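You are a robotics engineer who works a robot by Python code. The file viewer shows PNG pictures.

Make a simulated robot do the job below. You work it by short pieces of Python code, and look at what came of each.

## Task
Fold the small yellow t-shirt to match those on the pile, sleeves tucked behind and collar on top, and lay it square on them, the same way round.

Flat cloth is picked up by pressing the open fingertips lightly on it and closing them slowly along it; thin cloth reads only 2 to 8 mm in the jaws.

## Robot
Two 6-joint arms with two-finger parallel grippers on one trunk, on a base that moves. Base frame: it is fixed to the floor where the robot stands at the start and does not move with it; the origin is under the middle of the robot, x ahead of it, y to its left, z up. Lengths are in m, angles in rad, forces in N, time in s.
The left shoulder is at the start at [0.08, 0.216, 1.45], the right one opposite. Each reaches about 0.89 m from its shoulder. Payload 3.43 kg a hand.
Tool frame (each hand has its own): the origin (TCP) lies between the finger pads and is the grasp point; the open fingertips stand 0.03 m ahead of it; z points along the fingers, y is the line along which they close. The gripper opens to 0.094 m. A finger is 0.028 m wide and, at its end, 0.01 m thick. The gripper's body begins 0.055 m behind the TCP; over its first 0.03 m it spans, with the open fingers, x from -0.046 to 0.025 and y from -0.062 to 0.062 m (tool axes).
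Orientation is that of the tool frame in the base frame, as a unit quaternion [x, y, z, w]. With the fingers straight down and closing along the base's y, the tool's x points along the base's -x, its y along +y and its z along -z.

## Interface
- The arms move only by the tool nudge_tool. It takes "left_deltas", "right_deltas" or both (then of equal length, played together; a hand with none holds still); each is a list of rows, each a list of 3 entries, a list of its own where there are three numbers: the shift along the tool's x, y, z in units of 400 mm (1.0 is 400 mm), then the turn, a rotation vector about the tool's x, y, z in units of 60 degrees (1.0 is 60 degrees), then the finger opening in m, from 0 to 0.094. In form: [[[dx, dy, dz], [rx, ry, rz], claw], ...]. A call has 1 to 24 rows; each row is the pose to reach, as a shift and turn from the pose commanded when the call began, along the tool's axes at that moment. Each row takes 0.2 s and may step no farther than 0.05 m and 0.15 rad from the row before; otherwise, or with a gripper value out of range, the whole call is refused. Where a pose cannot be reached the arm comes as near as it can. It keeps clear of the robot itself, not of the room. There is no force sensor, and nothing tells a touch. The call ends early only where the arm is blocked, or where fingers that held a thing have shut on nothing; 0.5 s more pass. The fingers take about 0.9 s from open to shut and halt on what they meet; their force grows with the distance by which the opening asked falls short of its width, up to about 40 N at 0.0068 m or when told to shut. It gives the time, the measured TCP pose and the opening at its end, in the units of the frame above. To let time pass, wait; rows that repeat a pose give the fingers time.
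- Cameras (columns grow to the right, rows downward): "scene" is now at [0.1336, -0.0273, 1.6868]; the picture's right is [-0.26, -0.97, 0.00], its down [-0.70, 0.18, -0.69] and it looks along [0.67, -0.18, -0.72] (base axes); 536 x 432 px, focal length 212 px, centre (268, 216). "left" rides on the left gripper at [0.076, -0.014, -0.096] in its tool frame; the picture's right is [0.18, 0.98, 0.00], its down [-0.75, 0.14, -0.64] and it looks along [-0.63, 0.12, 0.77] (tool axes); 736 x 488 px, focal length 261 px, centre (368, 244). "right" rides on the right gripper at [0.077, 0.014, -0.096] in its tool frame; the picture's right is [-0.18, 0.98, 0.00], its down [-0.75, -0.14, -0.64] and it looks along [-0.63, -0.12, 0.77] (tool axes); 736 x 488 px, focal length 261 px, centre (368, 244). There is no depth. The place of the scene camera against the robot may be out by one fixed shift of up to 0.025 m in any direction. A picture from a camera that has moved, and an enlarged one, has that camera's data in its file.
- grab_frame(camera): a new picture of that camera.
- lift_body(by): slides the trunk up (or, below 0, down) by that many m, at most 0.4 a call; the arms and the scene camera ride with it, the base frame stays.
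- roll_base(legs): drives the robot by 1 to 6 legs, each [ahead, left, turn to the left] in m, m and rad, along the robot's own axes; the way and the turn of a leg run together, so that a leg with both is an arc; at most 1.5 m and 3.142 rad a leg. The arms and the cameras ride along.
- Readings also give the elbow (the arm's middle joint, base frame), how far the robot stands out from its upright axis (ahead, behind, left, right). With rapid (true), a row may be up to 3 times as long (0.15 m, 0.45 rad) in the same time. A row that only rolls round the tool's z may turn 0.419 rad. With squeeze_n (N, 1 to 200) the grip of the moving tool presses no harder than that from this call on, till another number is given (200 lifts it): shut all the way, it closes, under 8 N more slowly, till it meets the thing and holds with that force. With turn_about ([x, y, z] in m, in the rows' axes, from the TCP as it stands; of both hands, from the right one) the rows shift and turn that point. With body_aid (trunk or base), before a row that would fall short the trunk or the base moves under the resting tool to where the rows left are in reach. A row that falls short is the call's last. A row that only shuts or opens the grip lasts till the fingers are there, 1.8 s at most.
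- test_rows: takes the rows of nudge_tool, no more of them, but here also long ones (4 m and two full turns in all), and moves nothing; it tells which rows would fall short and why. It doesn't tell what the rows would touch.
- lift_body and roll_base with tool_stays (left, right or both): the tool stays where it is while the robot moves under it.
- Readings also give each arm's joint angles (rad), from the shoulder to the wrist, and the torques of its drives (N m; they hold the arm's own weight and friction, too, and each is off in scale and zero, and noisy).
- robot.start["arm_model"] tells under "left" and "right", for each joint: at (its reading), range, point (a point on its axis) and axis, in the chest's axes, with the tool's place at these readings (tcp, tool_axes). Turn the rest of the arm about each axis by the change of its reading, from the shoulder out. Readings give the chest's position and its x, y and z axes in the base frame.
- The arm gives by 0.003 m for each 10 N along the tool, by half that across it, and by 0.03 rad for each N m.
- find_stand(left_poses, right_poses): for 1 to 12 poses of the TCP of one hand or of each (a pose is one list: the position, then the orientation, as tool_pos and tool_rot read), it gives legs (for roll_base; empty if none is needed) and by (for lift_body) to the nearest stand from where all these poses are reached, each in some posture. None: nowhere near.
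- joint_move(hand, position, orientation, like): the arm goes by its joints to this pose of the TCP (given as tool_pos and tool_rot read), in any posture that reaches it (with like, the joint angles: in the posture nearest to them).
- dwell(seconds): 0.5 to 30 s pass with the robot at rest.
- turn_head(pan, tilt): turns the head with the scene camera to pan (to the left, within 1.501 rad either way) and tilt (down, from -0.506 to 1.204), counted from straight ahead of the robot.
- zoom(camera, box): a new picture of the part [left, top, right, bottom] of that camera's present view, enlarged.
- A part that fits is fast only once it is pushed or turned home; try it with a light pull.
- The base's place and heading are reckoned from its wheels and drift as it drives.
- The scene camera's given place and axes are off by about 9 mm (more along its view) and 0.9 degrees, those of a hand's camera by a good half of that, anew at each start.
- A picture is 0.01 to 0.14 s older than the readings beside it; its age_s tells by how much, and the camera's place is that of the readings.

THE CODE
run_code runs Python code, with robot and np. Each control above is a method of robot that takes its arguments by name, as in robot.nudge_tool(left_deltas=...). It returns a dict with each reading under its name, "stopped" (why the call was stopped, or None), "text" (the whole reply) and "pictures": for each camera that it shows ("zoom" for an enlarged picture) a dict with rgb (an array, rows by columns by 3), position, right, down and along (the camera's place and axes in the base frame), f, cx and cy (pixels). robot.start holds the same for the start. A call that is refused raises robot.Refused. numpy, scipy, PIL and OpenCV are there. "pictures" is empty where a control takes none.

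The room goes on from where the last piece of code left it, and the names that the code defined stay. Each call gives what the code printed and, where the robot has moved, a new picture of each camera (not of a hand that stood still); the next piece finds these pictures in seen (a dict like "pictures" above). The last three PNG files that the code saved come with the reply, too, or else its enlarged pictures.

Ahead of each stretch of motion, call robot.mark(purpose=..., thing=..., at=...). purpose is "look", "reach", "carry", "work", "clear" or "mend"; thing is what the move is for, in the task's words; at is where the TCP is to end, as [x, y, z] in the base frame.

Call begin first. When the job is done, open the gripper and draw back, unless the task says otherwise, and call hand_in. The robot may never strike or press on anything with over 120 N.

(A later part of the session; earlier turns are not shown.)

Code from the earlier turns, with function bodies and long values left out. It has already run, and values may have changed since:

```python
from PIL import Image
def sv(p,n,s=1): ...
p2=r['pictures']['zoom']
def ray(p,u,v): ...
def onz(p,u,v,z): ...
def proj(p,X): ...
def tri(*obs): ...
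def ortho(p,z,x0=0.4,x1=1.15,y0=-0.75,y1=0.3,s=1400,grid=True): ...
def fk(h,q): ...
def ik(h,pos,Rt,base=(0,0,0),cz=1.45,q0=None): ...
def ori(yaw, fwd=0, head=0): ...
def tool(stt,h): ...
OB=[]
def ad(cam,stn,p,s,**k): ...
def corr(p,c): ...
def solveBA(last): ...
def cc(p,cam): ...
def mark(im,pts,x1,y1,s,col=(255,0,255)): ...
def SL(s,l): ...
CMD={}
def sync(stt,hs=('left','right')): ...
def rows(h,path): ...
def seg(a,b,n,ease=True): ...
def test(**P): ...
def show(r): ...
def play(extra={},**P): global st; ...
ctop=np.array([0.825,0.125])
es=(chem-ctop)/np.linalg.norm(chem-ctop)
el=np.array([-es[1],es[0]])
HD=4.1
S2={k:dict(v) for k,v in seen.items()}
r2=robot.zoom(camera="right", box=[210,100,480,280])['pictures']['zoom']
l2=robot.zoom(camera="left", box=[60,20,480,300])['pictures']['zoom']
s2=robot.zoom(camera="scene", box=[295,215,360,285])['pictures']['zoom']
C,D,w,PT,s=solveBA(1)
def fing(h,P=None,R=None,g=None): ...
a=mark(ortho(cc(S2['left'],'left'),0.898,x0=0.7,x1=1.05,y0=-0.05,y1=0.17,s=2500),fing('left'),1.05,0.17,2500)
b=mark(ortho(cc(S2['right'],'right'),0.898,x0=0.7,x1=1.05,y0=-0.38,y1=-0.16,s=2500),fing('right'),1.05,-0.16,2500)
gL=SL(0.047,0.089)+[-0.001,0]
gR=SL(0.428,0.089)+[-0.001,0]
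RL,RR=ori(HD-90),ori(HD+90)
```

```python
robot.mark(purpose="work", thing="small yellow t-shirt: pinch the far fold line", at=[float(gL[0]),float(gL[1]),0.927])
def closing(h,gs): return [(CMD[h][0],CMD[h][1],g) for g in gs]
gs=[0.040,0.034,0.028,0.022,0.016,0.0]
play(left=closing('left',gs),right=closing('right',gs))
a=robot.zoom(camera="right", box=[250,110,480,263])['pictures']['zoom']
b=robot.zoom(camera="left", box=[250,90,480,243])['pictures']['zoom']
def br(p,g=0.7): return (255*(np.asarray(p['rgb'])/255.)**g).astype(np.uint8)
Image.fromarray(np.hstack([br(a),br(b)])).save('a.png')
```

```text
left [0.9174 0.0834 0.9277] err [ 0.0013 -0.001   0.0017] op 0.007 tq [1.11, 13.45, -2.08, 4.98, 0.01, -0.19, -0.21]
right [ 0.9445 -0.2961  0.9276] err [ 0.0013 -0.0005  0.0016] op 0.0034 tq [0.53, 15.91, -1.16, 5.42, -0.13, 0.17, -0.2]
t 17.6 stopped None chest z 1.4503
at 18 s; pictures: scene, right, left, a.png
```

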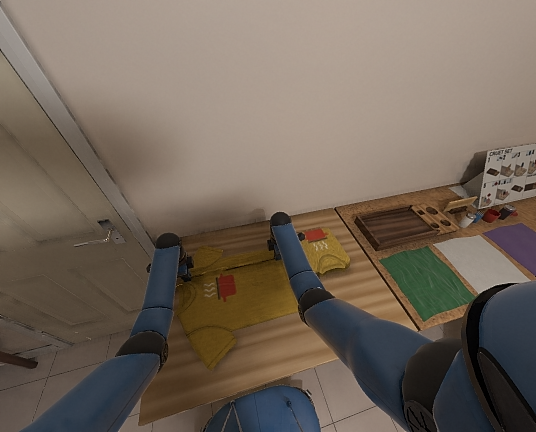

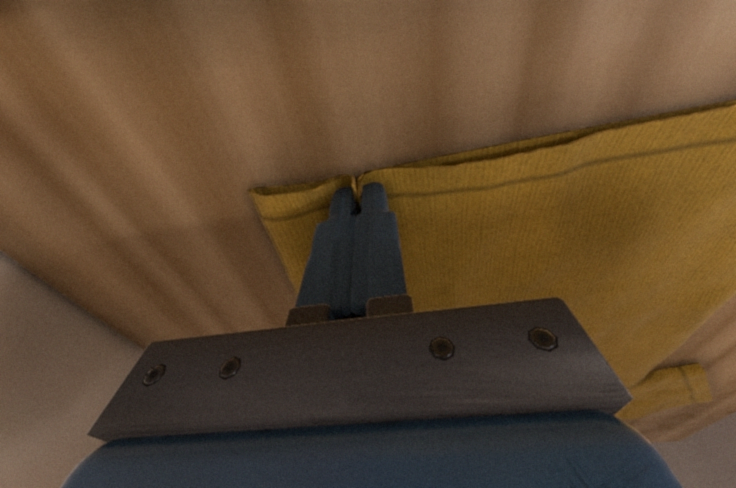

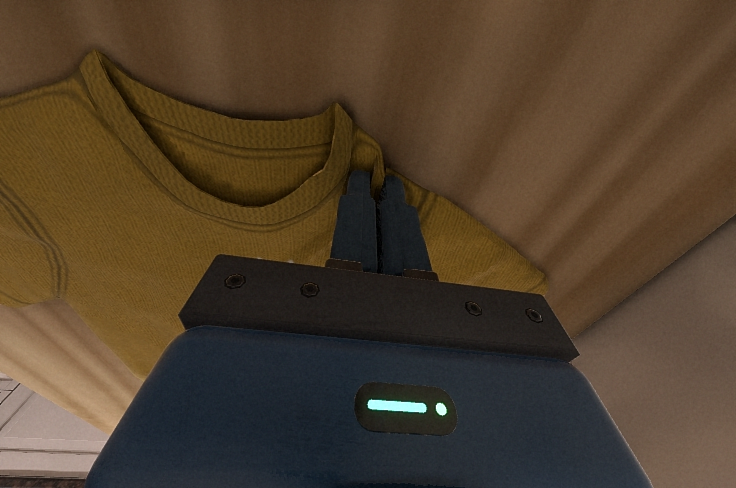

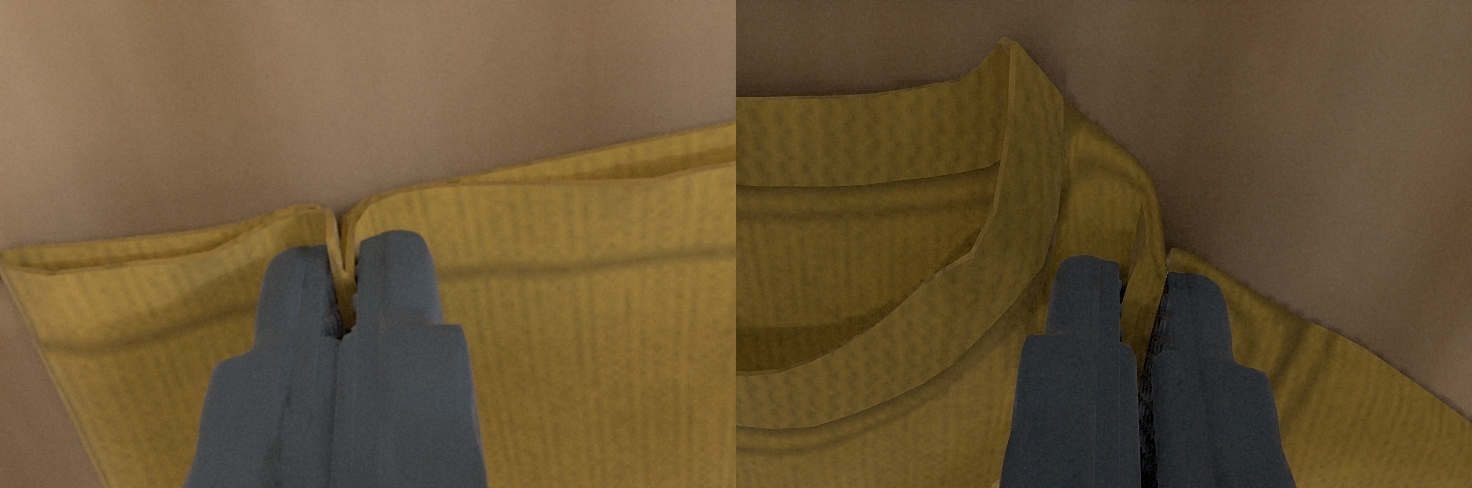

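```python
ZT=0.8975
def tip(s,l,h,yaw,tilt,g=0.0):
    R=ori(yaw,tilt,HD);return (np.r_[SL(s,l)+[-0.001,0],ZT+h]-0.03*R[:,2],R,g)
def both(L,sL=0.047,sR=0.428): return dict(left=[tip(sL,l,h,HD-90,t,*g) for l,h,t,*g in L],right=[tip(sR,l,h,HD+90,t,*g) for l,h,t,*g in L])
def poly(W,n):
    from scipy.interpolate import PchipInterpolator
    W=np.array(W,float);d=np.r_[0,np.cumsum(np.linalg.norm(np.diff(W[:,:2],axis=0),axis=1))];d/=d[-1]
    t=np.arange(1,n+1)/n;t=0.5*t+0.5*t*t*(3-2*t)
    return PchipInterpolator(d,W)(t)
up=poly([(0.089,0,0),(0.078,0.03,0),(0.01,0.115,12),(-0.06,0.185,27)],14)
dn=poly([(-0.06,0.185,27),(-0.055,0.152,22),(0.005,0.105,9),(0.066,0.056,0),(0.130,0.012,-8)],18)
BS=(0.3235,-0.1236,0.0725)
for L in(up,dn):
    B=both(L)
    for i in range(0,len(L),2):
        print(L[i],[ (ik(h,B[h][i][0],B[h][i][1],BS)[0][[3,5]].round(2),round(ik(h,B[h][i][0],B[h][i][1],BS)[1],3)) for h in B])
test(**both(up));test(**both(np.r_[up[1::2],dn[1::2]]))
```

```text
[0.0859 0.01   0.    ] [(array([ 1.16, -1.66]), np.float64(0.0)), (array([ 1.18, -1.67]), np.float64(0.0))]
[0.0745 0.0368 0.1123] [(array([ 1.31, -1.77]), np.float64(0.0)), (array([ 1.32, -1.77]), np.float64(0.0))]
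[0.0529 0.0675 3.1603] [(array([ 1.54, -1.86]), np.float64(0.0)), (array([ 1.55, -1.86]), np.float64(0.0))]
[0.0243 0.0995 9.0961] [(array([ 1.8 , -1.91]), np.float64(0.0)), (array([ 1.82, -1.91]), np.float64(0.0))]
[-0.0043  0.1306 14.8358] [(array([ 2.03, -1.94]), np.float64(0.0)), (array([ 2.04, -1.94]), np.float64(0.0))]
[-0.0309  0.1577 20.4561] [(array([ 2.22, -1.94]), np.float64(0.0)), (array([ 2.23, -1.94]), np.float64(0.0))]
[-0.0523  0.178  25.2521] [(array([ 2.35, -1.93]), np.float64(0.0)), (array([ 2.37, -1.92]), np.float64(0.0))]
[-0.0596  0.1757 25.7614] [(array([ 2.38, -1.91]), np.float64(0.0)), (array([ 2.39, -1.91]), np.float64(0.0))]
[-0.0553  0.1531 22.2237] [(array([ 2.3, -1.9]), np.float64(0.0)), (array([ 2.31, -1.9 ]), np.float64(0.0))]
[-0.0387  0.1326 17.0499] [(array([ 2.16, -1.93]), np.float64(0.0)), (array([ 2.18, -1.93]), np.float64(0.0))]
[-0.0066  0.113  11.0013] [(array([ 1.96, -1.95]), np.float64(0.0)), (array([ 1.97, -1.95]), np.float64(0.0))]
[0.023  0.0904 6.0475] [(array([ 1.75, -1.93]), np.float64(0.0)), (array([ 1.76, -1.93]), np.float64(0.0))]
[0.0513 0.0673 1.9923] [(array([ 1.52, -1.88]), np.float64(0.0)), (array([ 1.54, -1.88]), np.float64(0.0))]
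[ 0.0787  0.0467 -1.6945] [(array([ 1.27, -1.81]), np.float64(0.0)), (array([ 1.29, -1.81]), np.float64(0.0))]
[ 0.1032  0.0296 -4.8183] [(array([ 1.  , -1.71]), np.float64(0.0)), (array([ 1.02, -1.72]), np.float64(0.0))]
[ 0.1228  0.0166 -7.1637] [(array([ 0.69, -1.59]), np.float64(0.0)), (array([ 0.72, -1.61]), np.float64(0.0))]
every row is in reach
every row is in reach
at 18 s; pictures: scene
```

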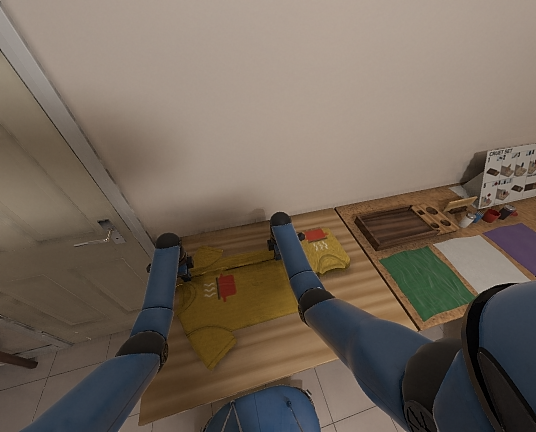

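```python
B=both(up)
robot.mark(purpose="work", thing="small yellow t-shirt: fold the far side and sleeve under", at=B['left'][-1][0].tolist())
play(**B)
z=robot.zoom(camera="scene", box=[140,220,350,400])['pictures']['zoom'];Image.fromarray(br(z)).resize((1072,864),Image.LANCZOS).save('a.png')
```

```text
left [0.7544 0.0726 1.1096] err [ 0.0005 -0.0003  0.0004] op 0.0031 tq [1.31, 7.13, -2.02, 6.08, 0.05, 0.74, -0.23]
right [ 0.7813 -0.3075  1.1091] err [ 0.0003 -0.0003 -0.0001] op 0.0034 tq [0.87, 8.69, -1.51, 5.81, -0.06, 0.62, -0.26]
t 21.1 stopped None chest z 1.4503
at 21 s; pictures: scene, right, left, a.png
```

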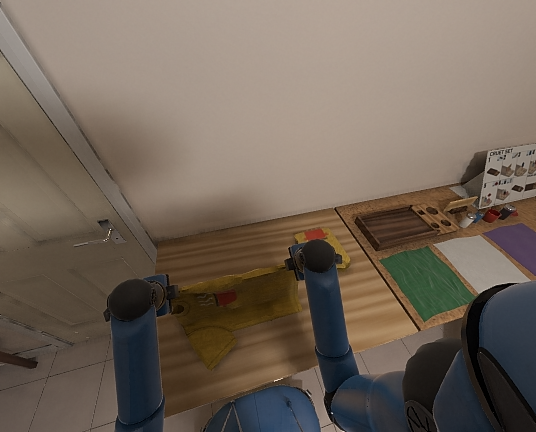

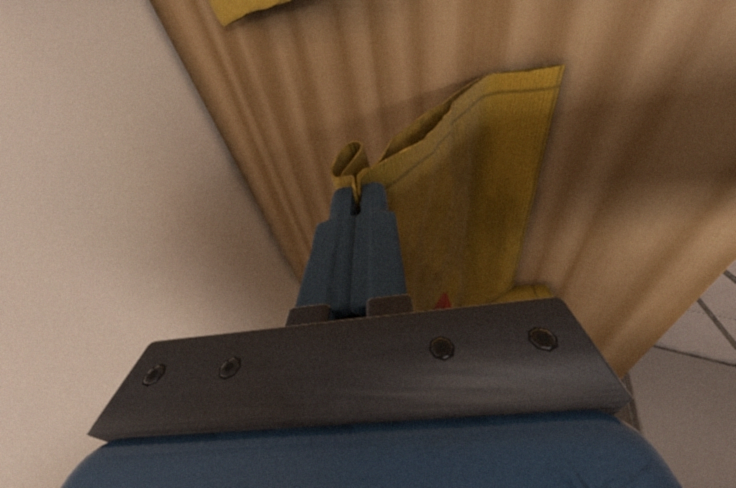

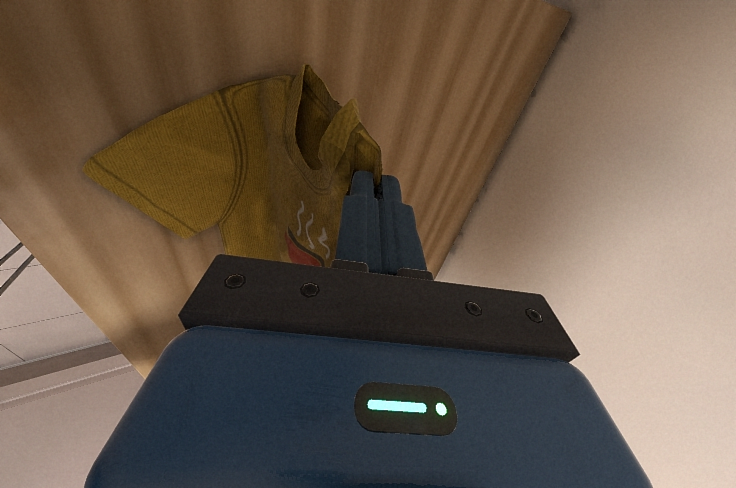

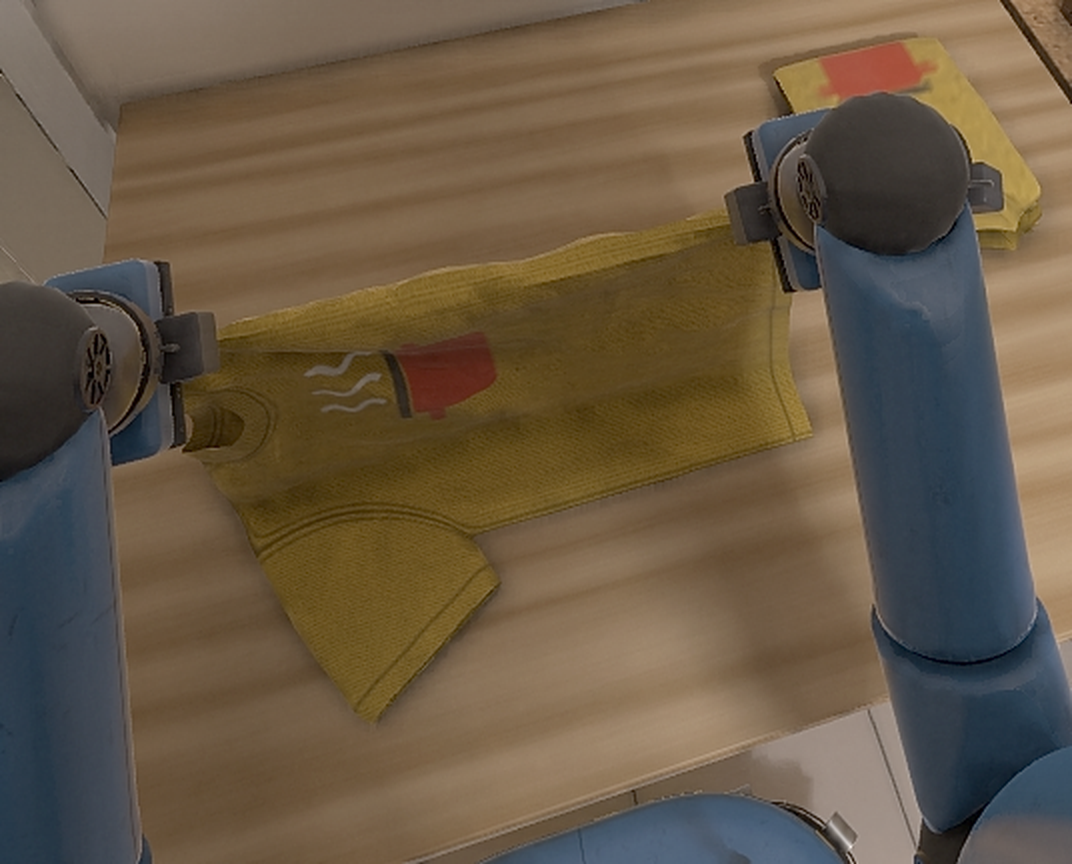

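```python
B=both(dn)
robot.mark(purpose="work", thing="small yellow t-shirt: fold the far side and sleeve under", at=B['left'][-1][0].tolist())
play(**B)
z=robot.zoom(camera="scene", box=[150,220,330,380])['pictures']['zoom'];Image.fromarray(br(z)).resize((1072,864),Image.LANCZOS).save('a.png')
a=robot.zoom(camera="right", box=[280,70,640,310])['pictures']['zoom']
b=robot.zoom(camera="left", box=[100,40,460,280])['pictures']['zoom']
Image.fromarray(np.hstack([br(a),br(b)])).save('b.png')
```

```text
left [0.9625 0.0867 0.9391] err [ 0.0013 -0.001  -0.0001] op 0.0031 tq [0.82, 18.93, -1.99, 6.35, 0.11, -0.15, -0.22]
right [ 0.989  -0.2927  0.9387] err [ 0.0007 -0.0003 -0.0005] op 0.0034 tq [0.97, 21.51, -1.76, 5.91, -0.05, -0.06, -0.25]
t 25.9 stopped None chest z 1.4503
at 26 s; pictures: scene, right, left, a.png, b.png
```

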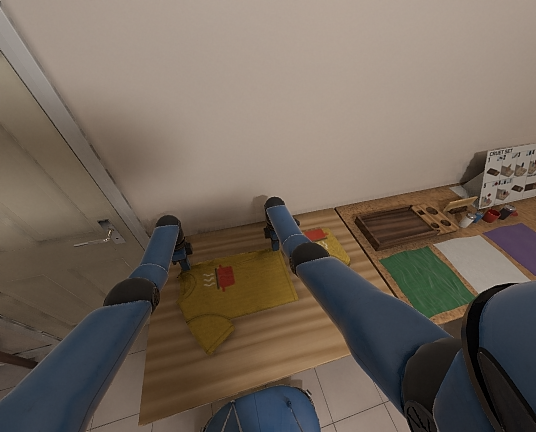

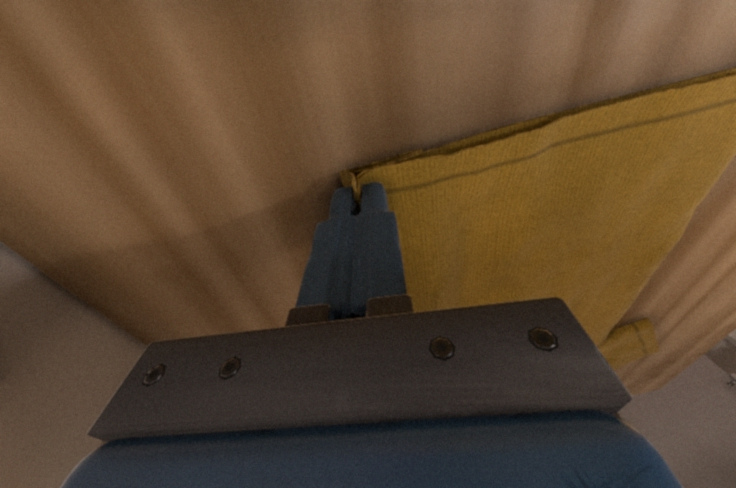

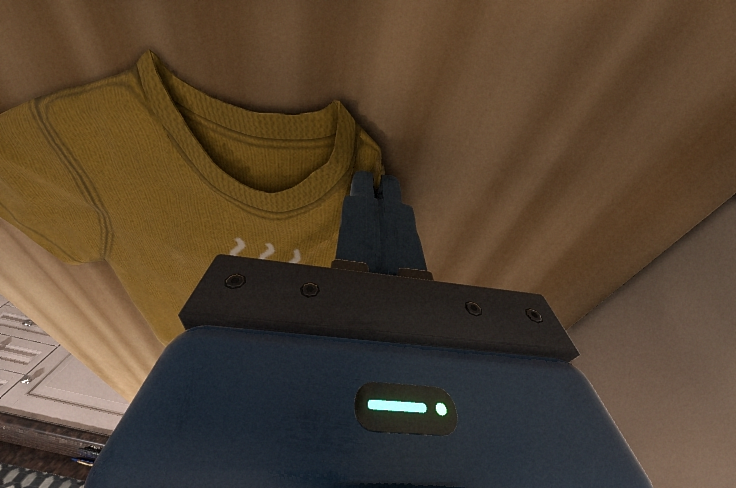

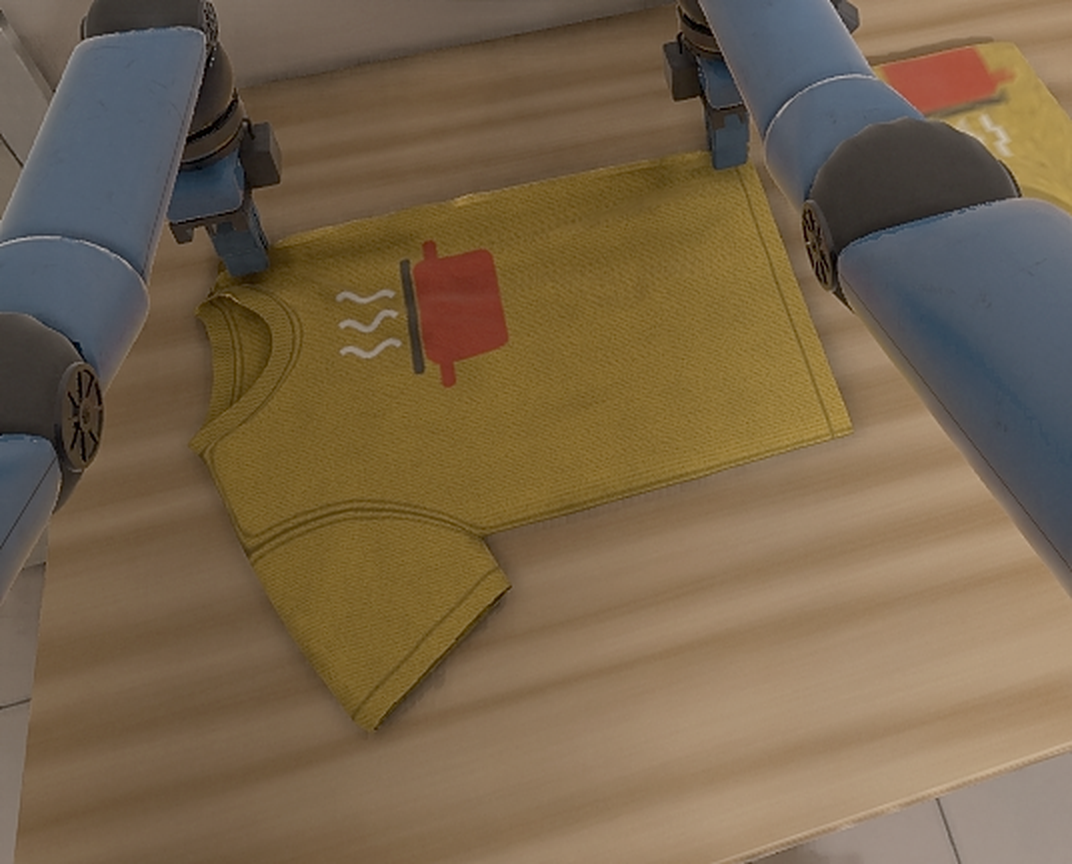

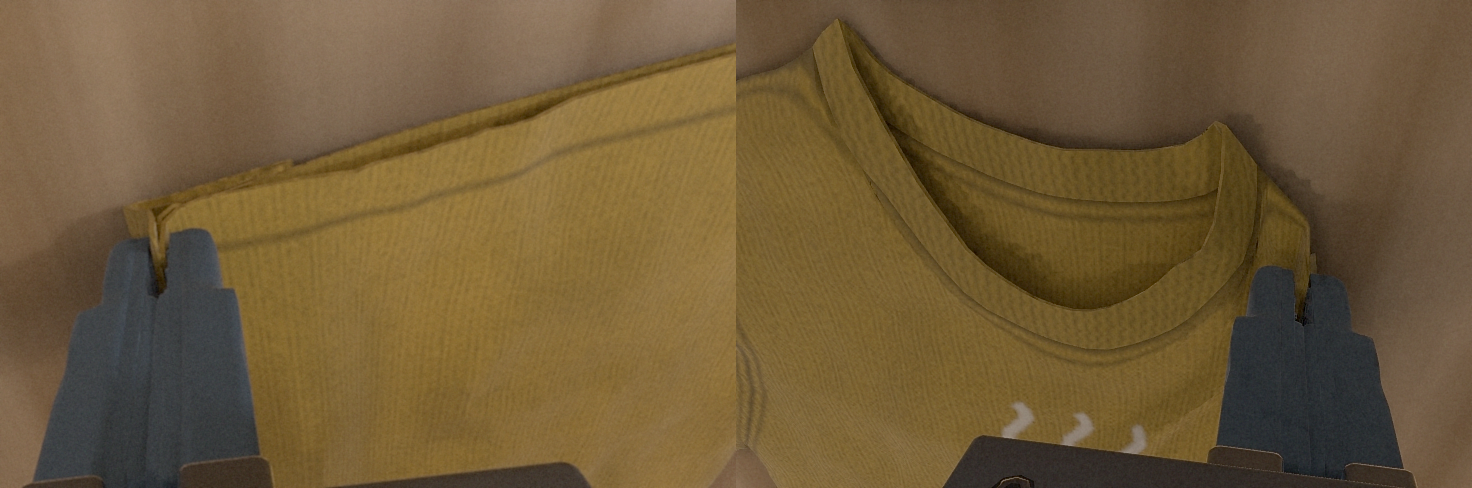

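```python
robot.mark(purpose="clear", thing="small yellow t-shirt", at=tip(0.047,0.14,0.04,HD-90,0)[0].tolist())
play(**both([(0.134,0.012,-7,0.03),(0.139,0.013,-5,0.03),(0.142,0.015,-4,0.03),(0.144,0.022,-2,0.034),(0.143,0.034,0,0.04),(0.135,0.048,0,0.046)]))
L=poly([(0.135,0.048,0),(0.09,0.058,0),(0.02,0.05,0),(-0.027,0.028,0)],7)
B=both([(*x,0.046) for x in L])
robot.mark(purpose="reach", thing="small yellow t-shirt, near shoulder and hem", at=B['left'][-1][0].tolist())
play(**B)
z=robot.zoom(camera="scene", box=[150,220,330,380])['pictures']['zoom'];Image.fromarray(br(z)).resize((1072,864),Image.LANCZOS).save('a.png')
```

```text
left [0.9626 0.0872 0.9749] err [ 0.0006 -0.0005 -0.0006] op 0.0461 tq [1.0, 18.36, -1.88, 6.55, 0.14, 0.18, -0.2]
right [ 0.9896 -0.2931  0.9753] err [ 0.0005 -0.0008 -0.0002] op 0.0463 tq [0.18, 20.44, -1.57, 6.43, -0.02, 0.02, -0.13]
t 27.6 stopped None chest z 1.4503
left [0.8005 0.0753 0.9554] err [ 0.0001 -0.0009 -0.0001] op 0.0461 tq [0.64, 11.64, -2.1, 6.26, 0.11, 0.07, -0.18]
right [ 0.8281 -0.3047  0.955 ] err [ 0.0006 -0.0009 -0.0005] op 0.0463 tq [0.6, 12.93, -1.69, 6.57, -0.1, 0.09, -0.25]
t 29.3 stopped None chest z 1.4503
at 29 s; pictures: scene, right, left, a.png
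```

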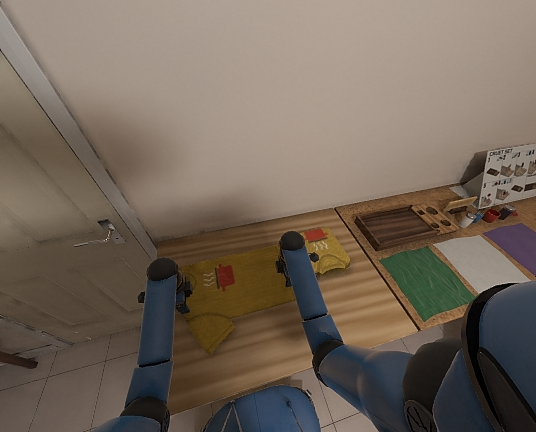

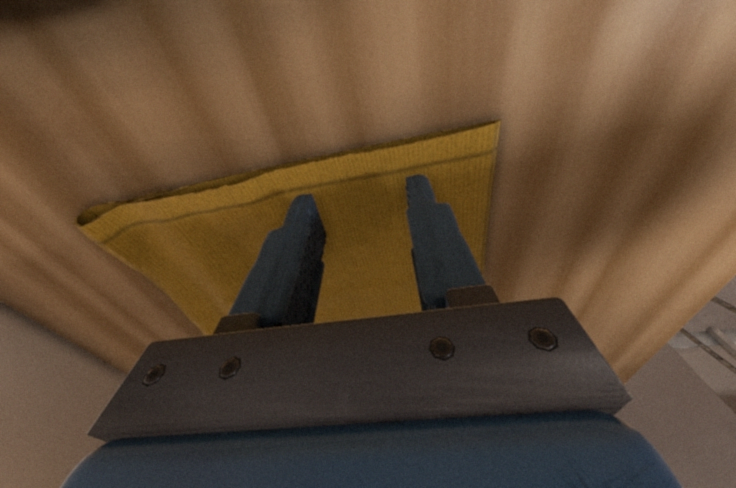

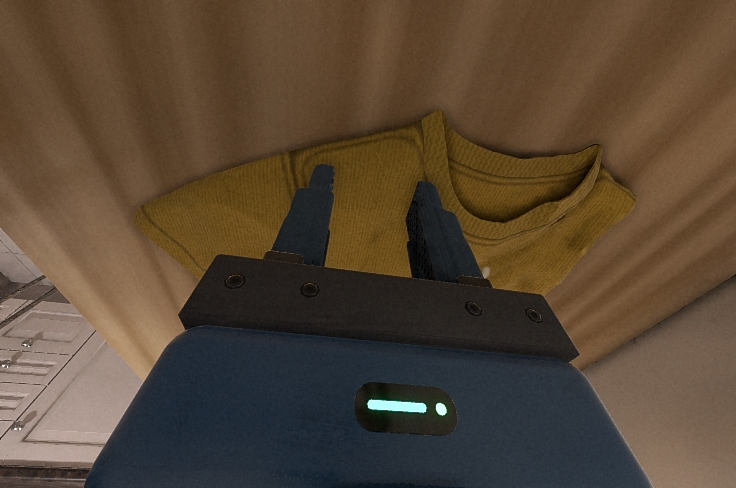

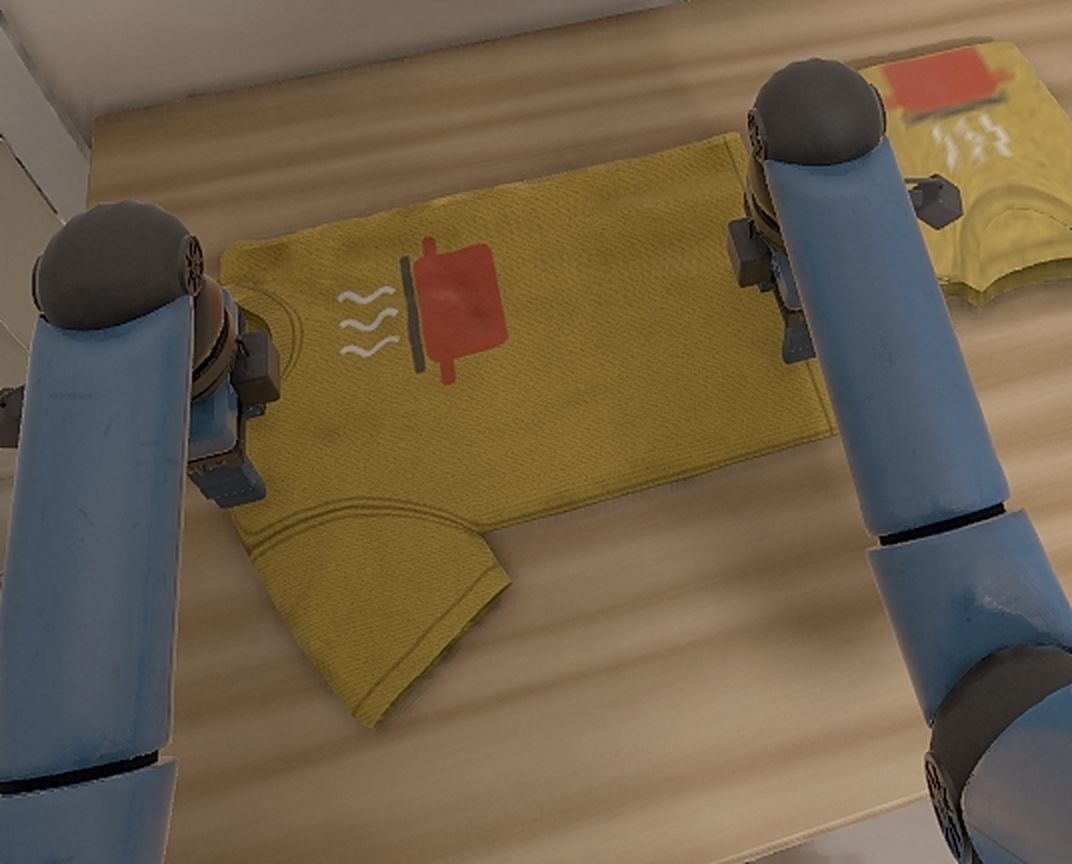

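```python
S3={k:dict(v) for k,v in seen.items()}
def sl(P): return np.array([(P[:2]-ctop)@es,(P[:2]-ctop)@el]).round(4)
def q(p,cam,u,v,zz,sc=1): return sl(onz(cc(p,cam),u/sc,v/sc,zz))
print('scene: far edge',[q(z,'scene',u,v,0.908,2) for u,v in((225,246),(330,220),(430,200),(560,174),(725,133))])
print('scene: near edge',[q(z,'scene',u,v,0.90,2) for u,v in((484,532),(660,484),(832,436))],'handles',q(z,'scene',429,238,0.908,2),q(z,'scene',449,384,0.905,2),'steam',q(z,'scene',340,326,0.906,2))
print('left',[q(S3['left'],'left',u,v,zz) for u,v,zz in((441,111,0.9),(599,145,0.905),(636,198,0.905),(137,208,0.9),(289,151,0.9))])
print('right',[q(S3['right'],'right',u,v,zz) for u,v,zz in((500,121,0.9),(78,219,0.903),(330,158,0.902))])
a=mark(ortho(cc(S3['left'],'left'),0.902,x0=0.6,x1=1.05,y0=-0.05,y1=0.17,s=2000),fing('left'),1.05,0.17,2000)
b=mark(ortho(cc(S3['right'],'right'),0.902,x0=0.6,x1=1.05,y0=-0.38,y1=-0.16,s=2000),fing('right'),1.05,-0.16,2000)
Image.fromarray(np.hstack([a,b])).save('a.png')
Image.fromarray(ortho(cc(z,'scene'),0.905,x0=0.6,x1=1.1,y0=-0.45,y1=0.2,s=1800)).save('b.png')
```

```text
scene: far edge [array([0.028 , 0.1507]), array([0.1079, 0.1538]), array([0.1864, 0.1523]), array([0.2916, 0.1504]), array([0.4333, 0.1557])]
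scene: near edge [array([ 0.1938, -0.1077]), array([ 0.3127, -0.1072]), array([ 0.4357, -0.1059])] handles [0.182  0.1175] [ 0.1835 -0.0035] steam [0.1108 0.061 ]
left [array([0.0031, 0.0003]), array([0.0028, 0.0956]), array([0.0293, 0.1459]), array([ 0.104 , -0.1925]), array([ 0.0414, -0.0834])]
right [array([ 0.4513, -0.1016]), array([0.44  , 0.1561]), array([ 0.4491, -0.0125])]
at 29 s; pictures: a.png, b.png
```

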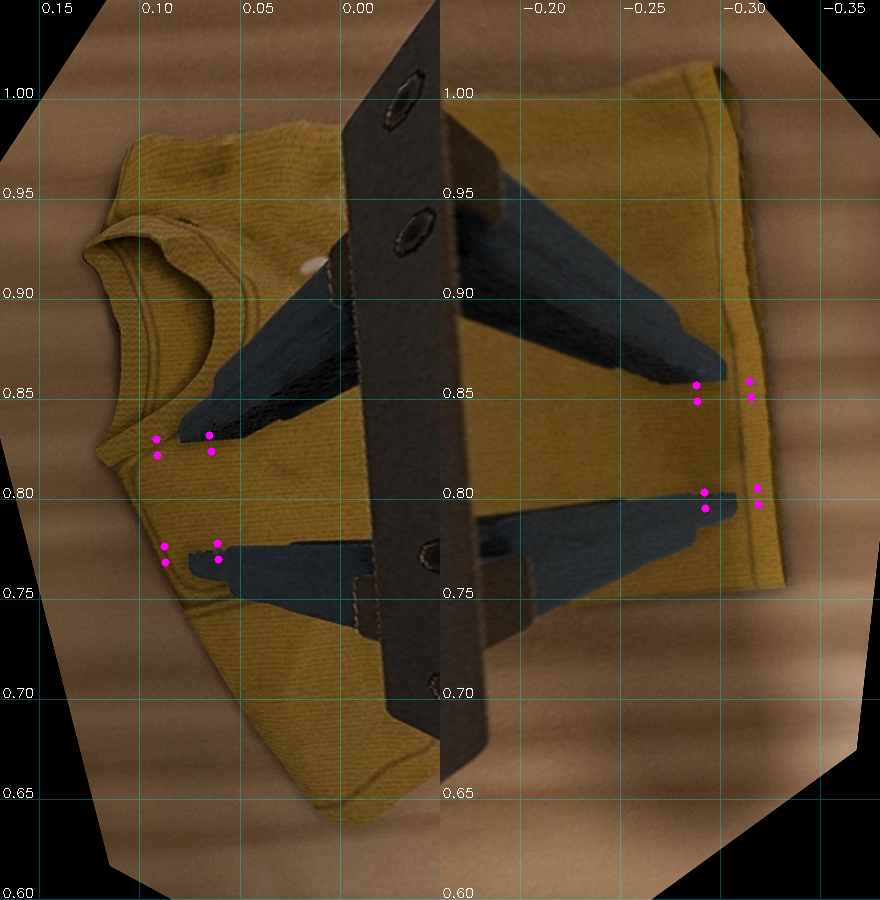

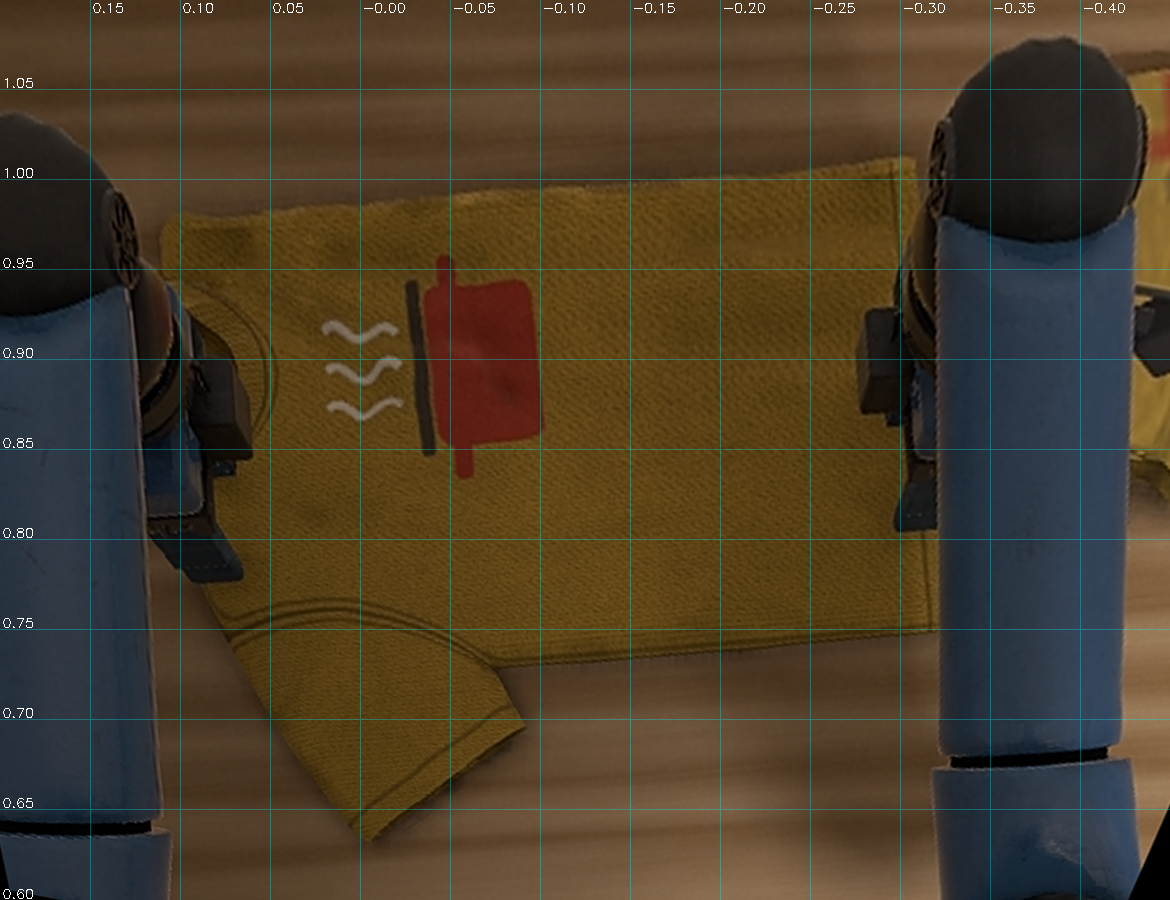

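```python
sL,sR=0.049,0.431
def both2(L): return dict(left=[tip(sL,l-0.001,h,HD-90,t,*g) for l,h,t,*g in L],right=[tip(sR,l+0.001,h,HD+90,t,*g) for l,h,t,*g in L])
l0=-0.025
B=both2([(l0,0.017,0,0.046),(l0,0.006,0,0.046),(l0,0.001,0,0.046),(l0,-0.0015,0,0.046)])
robot.mark(purpose="reach", thing="small yellow t-shirt, near shoulder and hem", at=B['left'][-1][0].tolist())
play(**B)
gs=[0.042,0.038,0.034,0.030,0.026,0.022,0.018,0.014]
L=[(l0+(0.046-g)/2,-0.0015,0,g) for g in gs]+[(l0+0.019,-0.0015,0,0.0),(l0+0.021,-0.0015,0,0.0)]
B=both2(L)
robot.mark(purpose="work", thing="small yellow t-shirt: pinch the near fold line", at=B['left'][-1][0].tolist())
play(**B)
a=robot.zoom(camera="right", box=[250,110,480,263])['pictures']['zoom']
b=robot.zoom(camera="left", box=[250,90,480,243])['pictures']['zoom']
Image.fromarray(np.hstack([br(a),br(b)])).save('a.png')
z=robot.zoom(camera="scene", box=[150,220,330,380])['pictures']['zoom'];Image.fromarray(br(z)).resize((1072,864),Image.LANCZOS).save('b.png')
```

```text
left [0.8028 0.0737 0.9277] err [ 0.0013 -0.0006  0.0017] op 0.0461 tq [0.94, 9.21, -2.12, 5.47, 0.14, 0.01, -0.22]
right [ 0.832  -0.3072  0.9275] err [ 0.0013 -0.0006  0.0015] op 0.0463 tq [0.3, 10.43, -1.42, 5.32, -0.06, 0.05, -0.18]
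t 30.5 stopped None chest z 1.4504
left [0.8222 0.0751 0.9277] err [-0.0003 -0.0007  0.0017] op 0.0048 tq [0.99, 10.71, -1.77, 5.47, -0.03, 0.51, -0.18]
right [ 0.852  -0.3057  0.9275] err [ 0.0004 -0.0006  0.0015] op 0.0046 tq [1.21, 12.28, -1.24, 5.15, -0.2, 0.46, -0.29]
t 32.9 stopped None chest z 1.4502
at 33 s; pictures: scene, right, left, a.png, b.png
```

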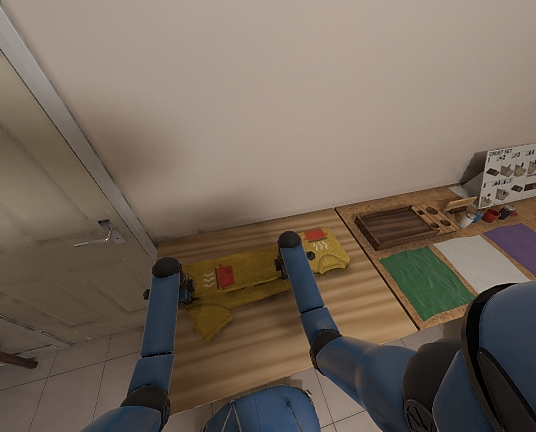

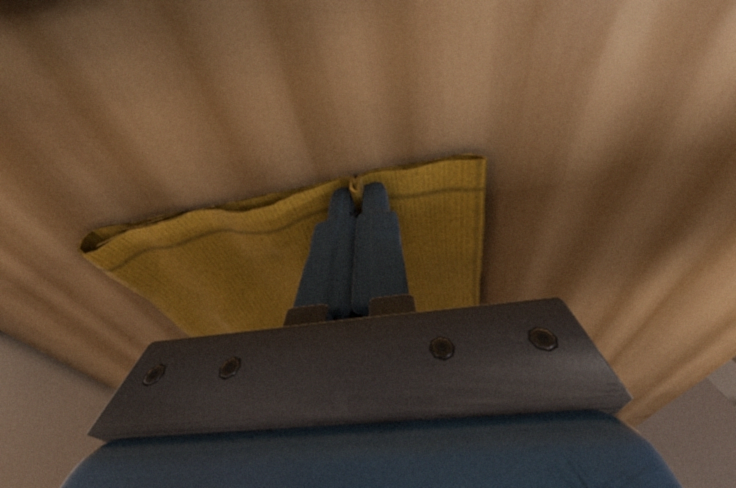

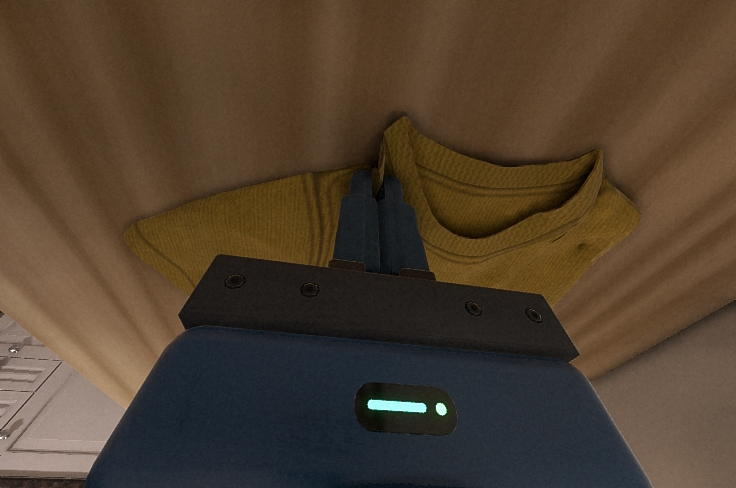

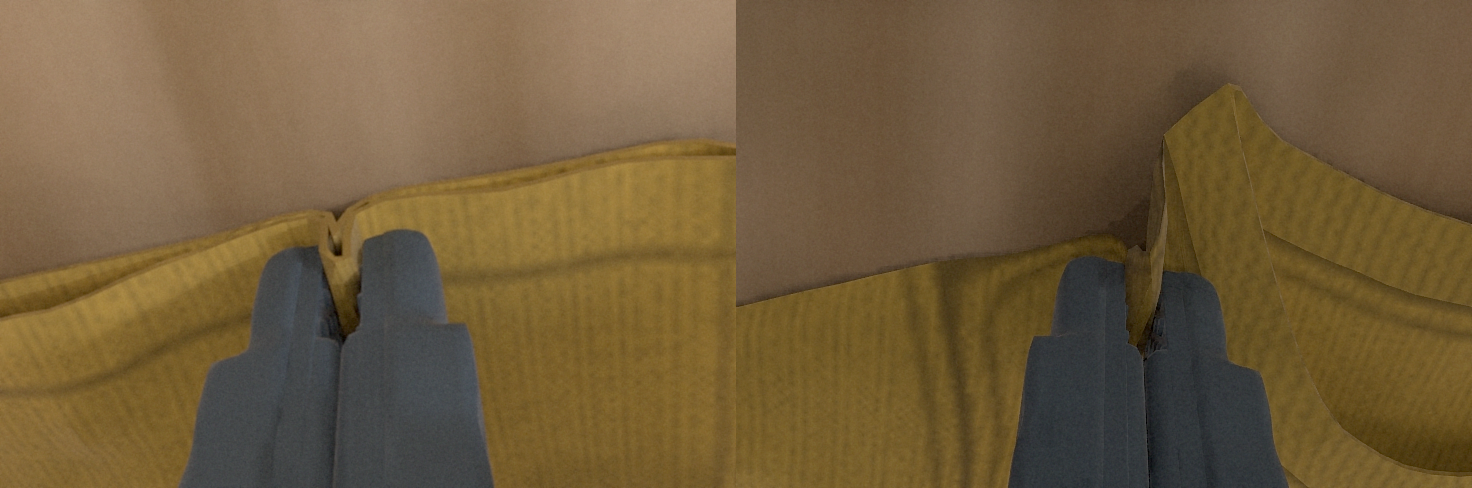

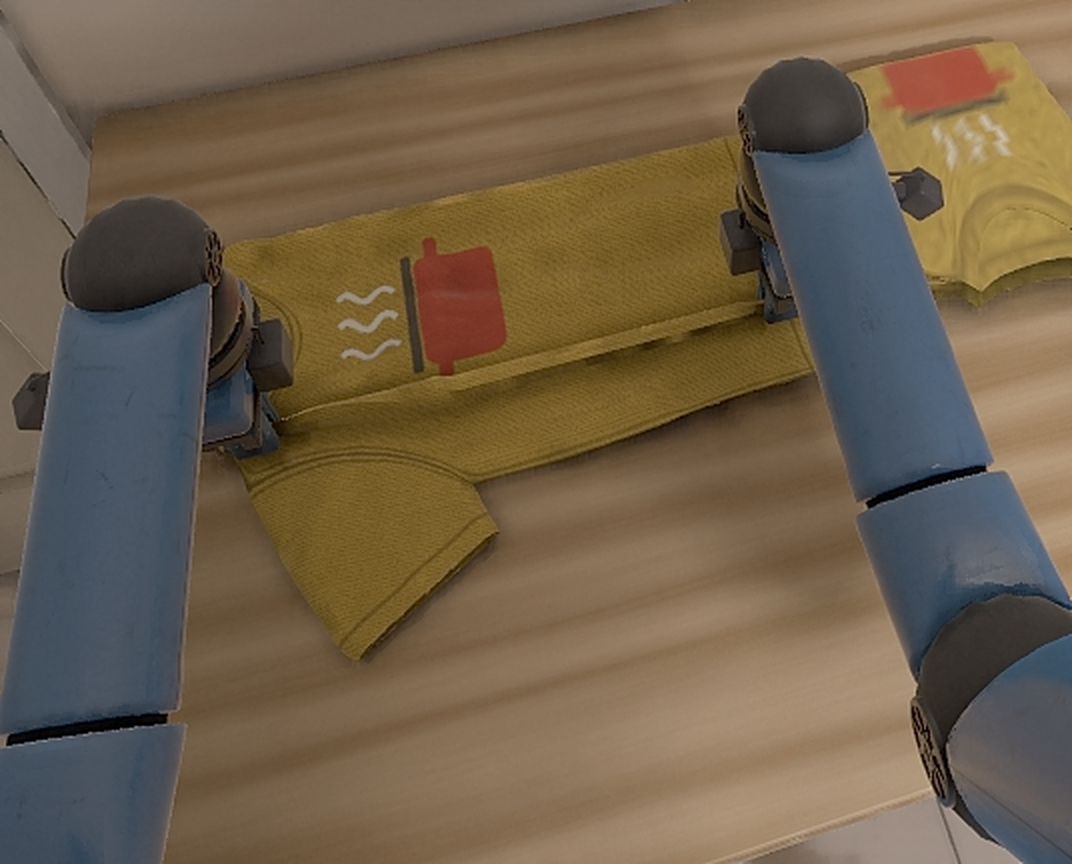

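```python
up=poly([(-0.004,0,0),(0.008,0.03,2),(0.075,0.10,12),(0.135,0.160,19),(0.148,0.183,20)],15)
dn=poly([(0.148,0.183,20),(0.143,0.160,24),(0.078,0.085,33),(0.030,0.042,33),(0.002,0.014,30)],18)
B=both2(up)
r=robot.test_rows(**{h+'_deltas':rows(h,p) for h,p in both2(np.r_[up[::2],dn[1::2]]).items()});print(r['text'])
if 'every row' in r['text']:
    robot.mark(purpose="work", thing="small yellow t-shirt: fold the near side and sleeve under", at=B['left'][-1][0].tolist())
    play(**B)
    z=robot.zoom(camera="scene", box=[160,200,320,330])['pictures']['zoom'];Image.fromarray(br(z)).resize((1072,864),Image.LANCZOS).save('a.png')
```

```text
every row is in reach
left [0.9657 0.0853 1.1079] err [ 0.0018 -0.0005 -0.0008] op 0.0048 tq [0.57, 16.67, -2.0, 6.27, -0.04, 0.67, -0.17]
right [ 0.9944 -0.2953  1.1077] err [ 0.0014 -0.0002 -0.001 ] op 0.0043 tq [0.36, 17.78, -1.45, 6.5, -0.22, 0.59, -0.22]
t 36.4 stopped None chest z 1.4502
at 37 s; pictures: scene, right, left, a.png
```

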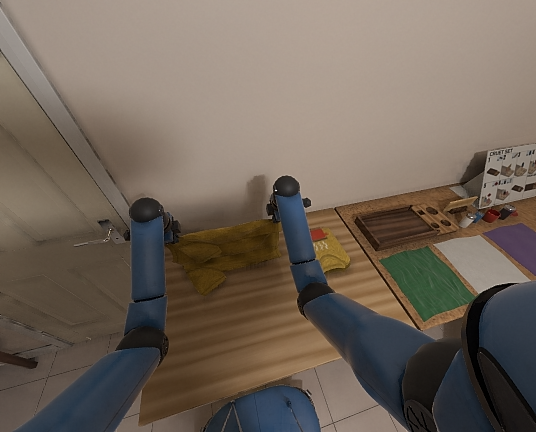

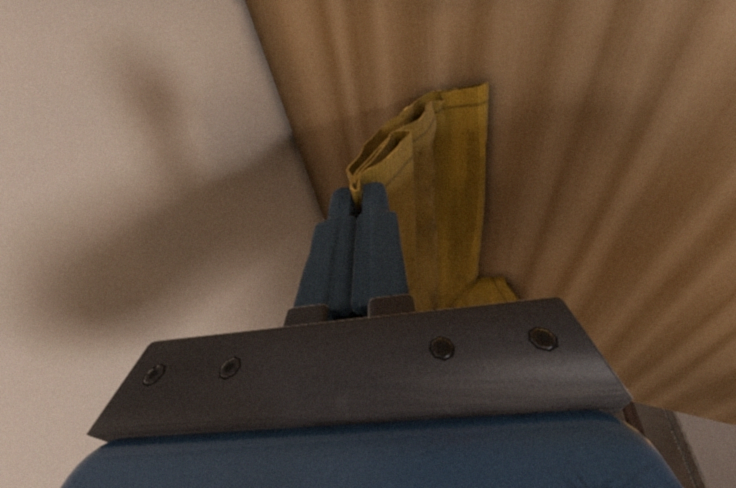

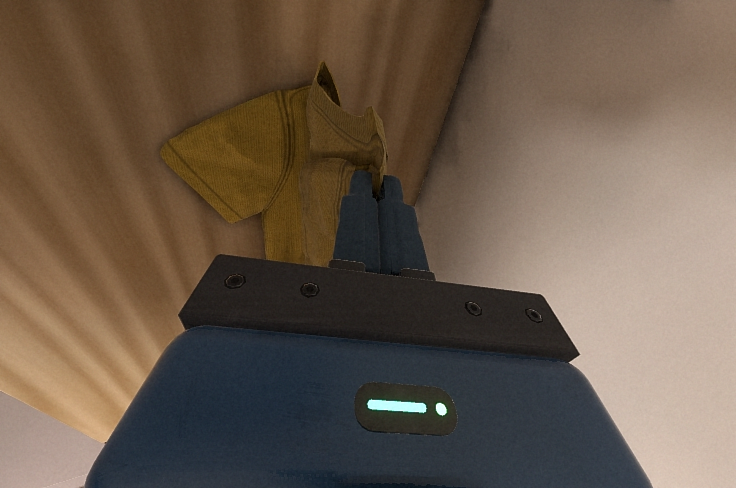

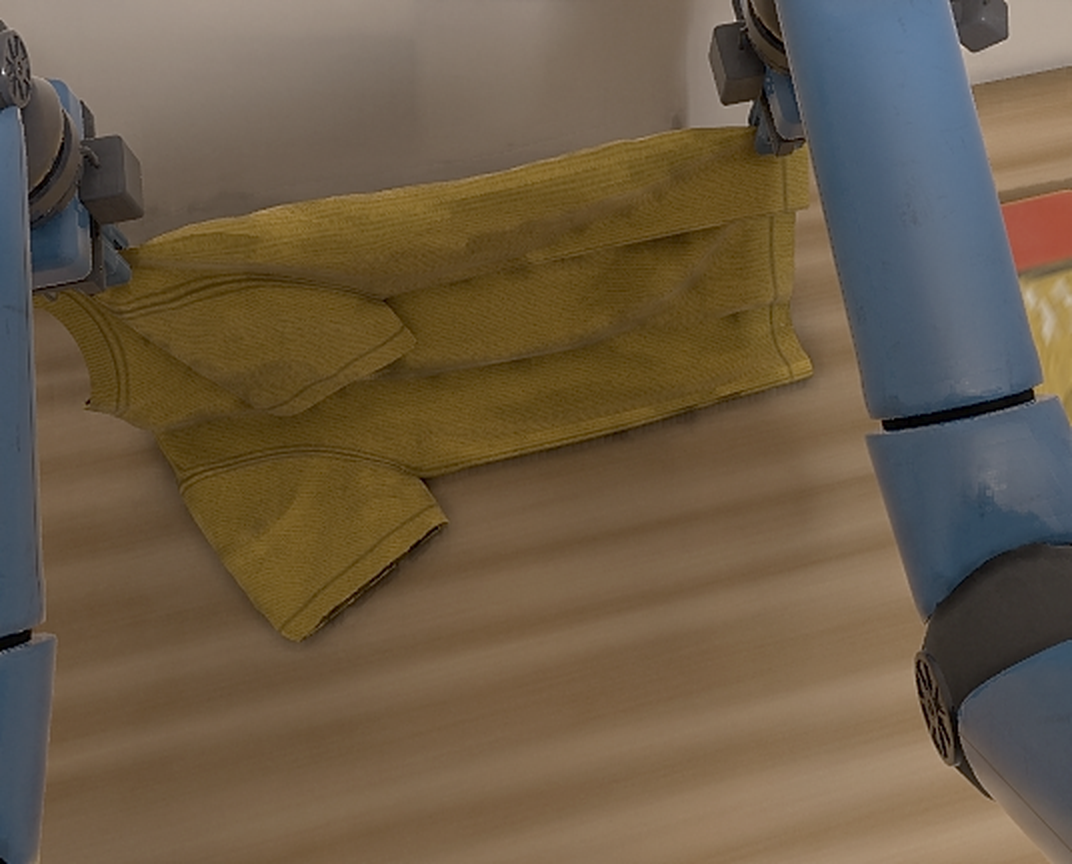

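```python
S4={k:dict(v) for k,v in seen.items()}
print('scene',[q(z,'scene',u,v,0.90,2) for u,v in((299,641),(447,522),(420,477),(600,433),(812,375),(181,487))])
print('left',[q(S4['left'],'left',u,v,0.90) for u,v in((160,148),(231,223),(262,211),(276,91))])
print('right',[q(S4['right'],'right',u,v,0.90) for u,v in((489,83),(479,276))])
print('2nd sleeve tip',tri((cc(z,'scene'),283/2,415/2),(cc(S4['left'],'left'),328,172)))
```

```text
scene [array([ 0.1089, -0.003 ]), array([0.1997, 0.0493]), array([0.1871, 0.0839]), array([0.3016, 0.086 ]), array([0.4453, 0.0931]), array([0.0431, 0.1146])]
left [array([ 0.1051, -0.0014]), array([0.2009, 0.0468]), array([0.1844, 0.0849]), array([0.0437, 0.1085])]
right [array([0.444 , 0.0944]), array([0.1946, 0.0819])]
2nd sleeve tip (array([0.9856, 0.0226, 0.9148]), [0.011326351585872533, 0.011326351585872778])
at 37 s; pictures: none, as the robot has not moved
```

```python
n=len(dn)
B=dict(left=[tip(sL,l-0.001,h,HD-90,t) for l,h,t in dn],right=[tip(sR,l+0.001+0.006*(i+1)/n,h,HD+90,t) for i,(l,h,t) in enumerate(dn)])
robot.mark(purpose="work", thing="small yellow t-shirt: fold the near side and sleeve under", at=B['left'][-1][0].tolist())
play(**B)
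z=robot.zoom(camera="scene", box=[160,210,320,340])['pictures']['zoom'];Image.fromarray(br(z)).resize((1072,864),Image.LANCZOS).save('a.png')
a=robot.zoom(camera="right", box=[100,100,460,340])['pictures']['zoom']
b=robot.zoom(camera="left", box=[280,70,640,310])['pictures']['zoom']
Image.fromarray(np.hstack([br(a),br(b)])).save('b.png')
Image.fromarray(ortho(cc(z,'scene'),0.908,x0=0.7,x1=1.1,y0=-0.45,y1=0.2,s=1800)).save('c.png')
```

```text
left [0.8146 0.074  0.9369] err [ 0.0011 -0.0011 -0.0006] op 0.0048 tq [1.19, 7.38, -2.16, 7.37, 0.03, 0.74, -0.23]
right [ 0.8489 -0.3058  0.9363] err [ 0.0002 -0.0005 -0.0012] op 0.0043 tq [0.73, 8.78, -1.51, 7.59, -0.06, 0.7, -0.22]
t 40.9 stopped None chest z 1.4503
at 41 s; pictures: scene, right, left, a.png, b.png, c.png
```

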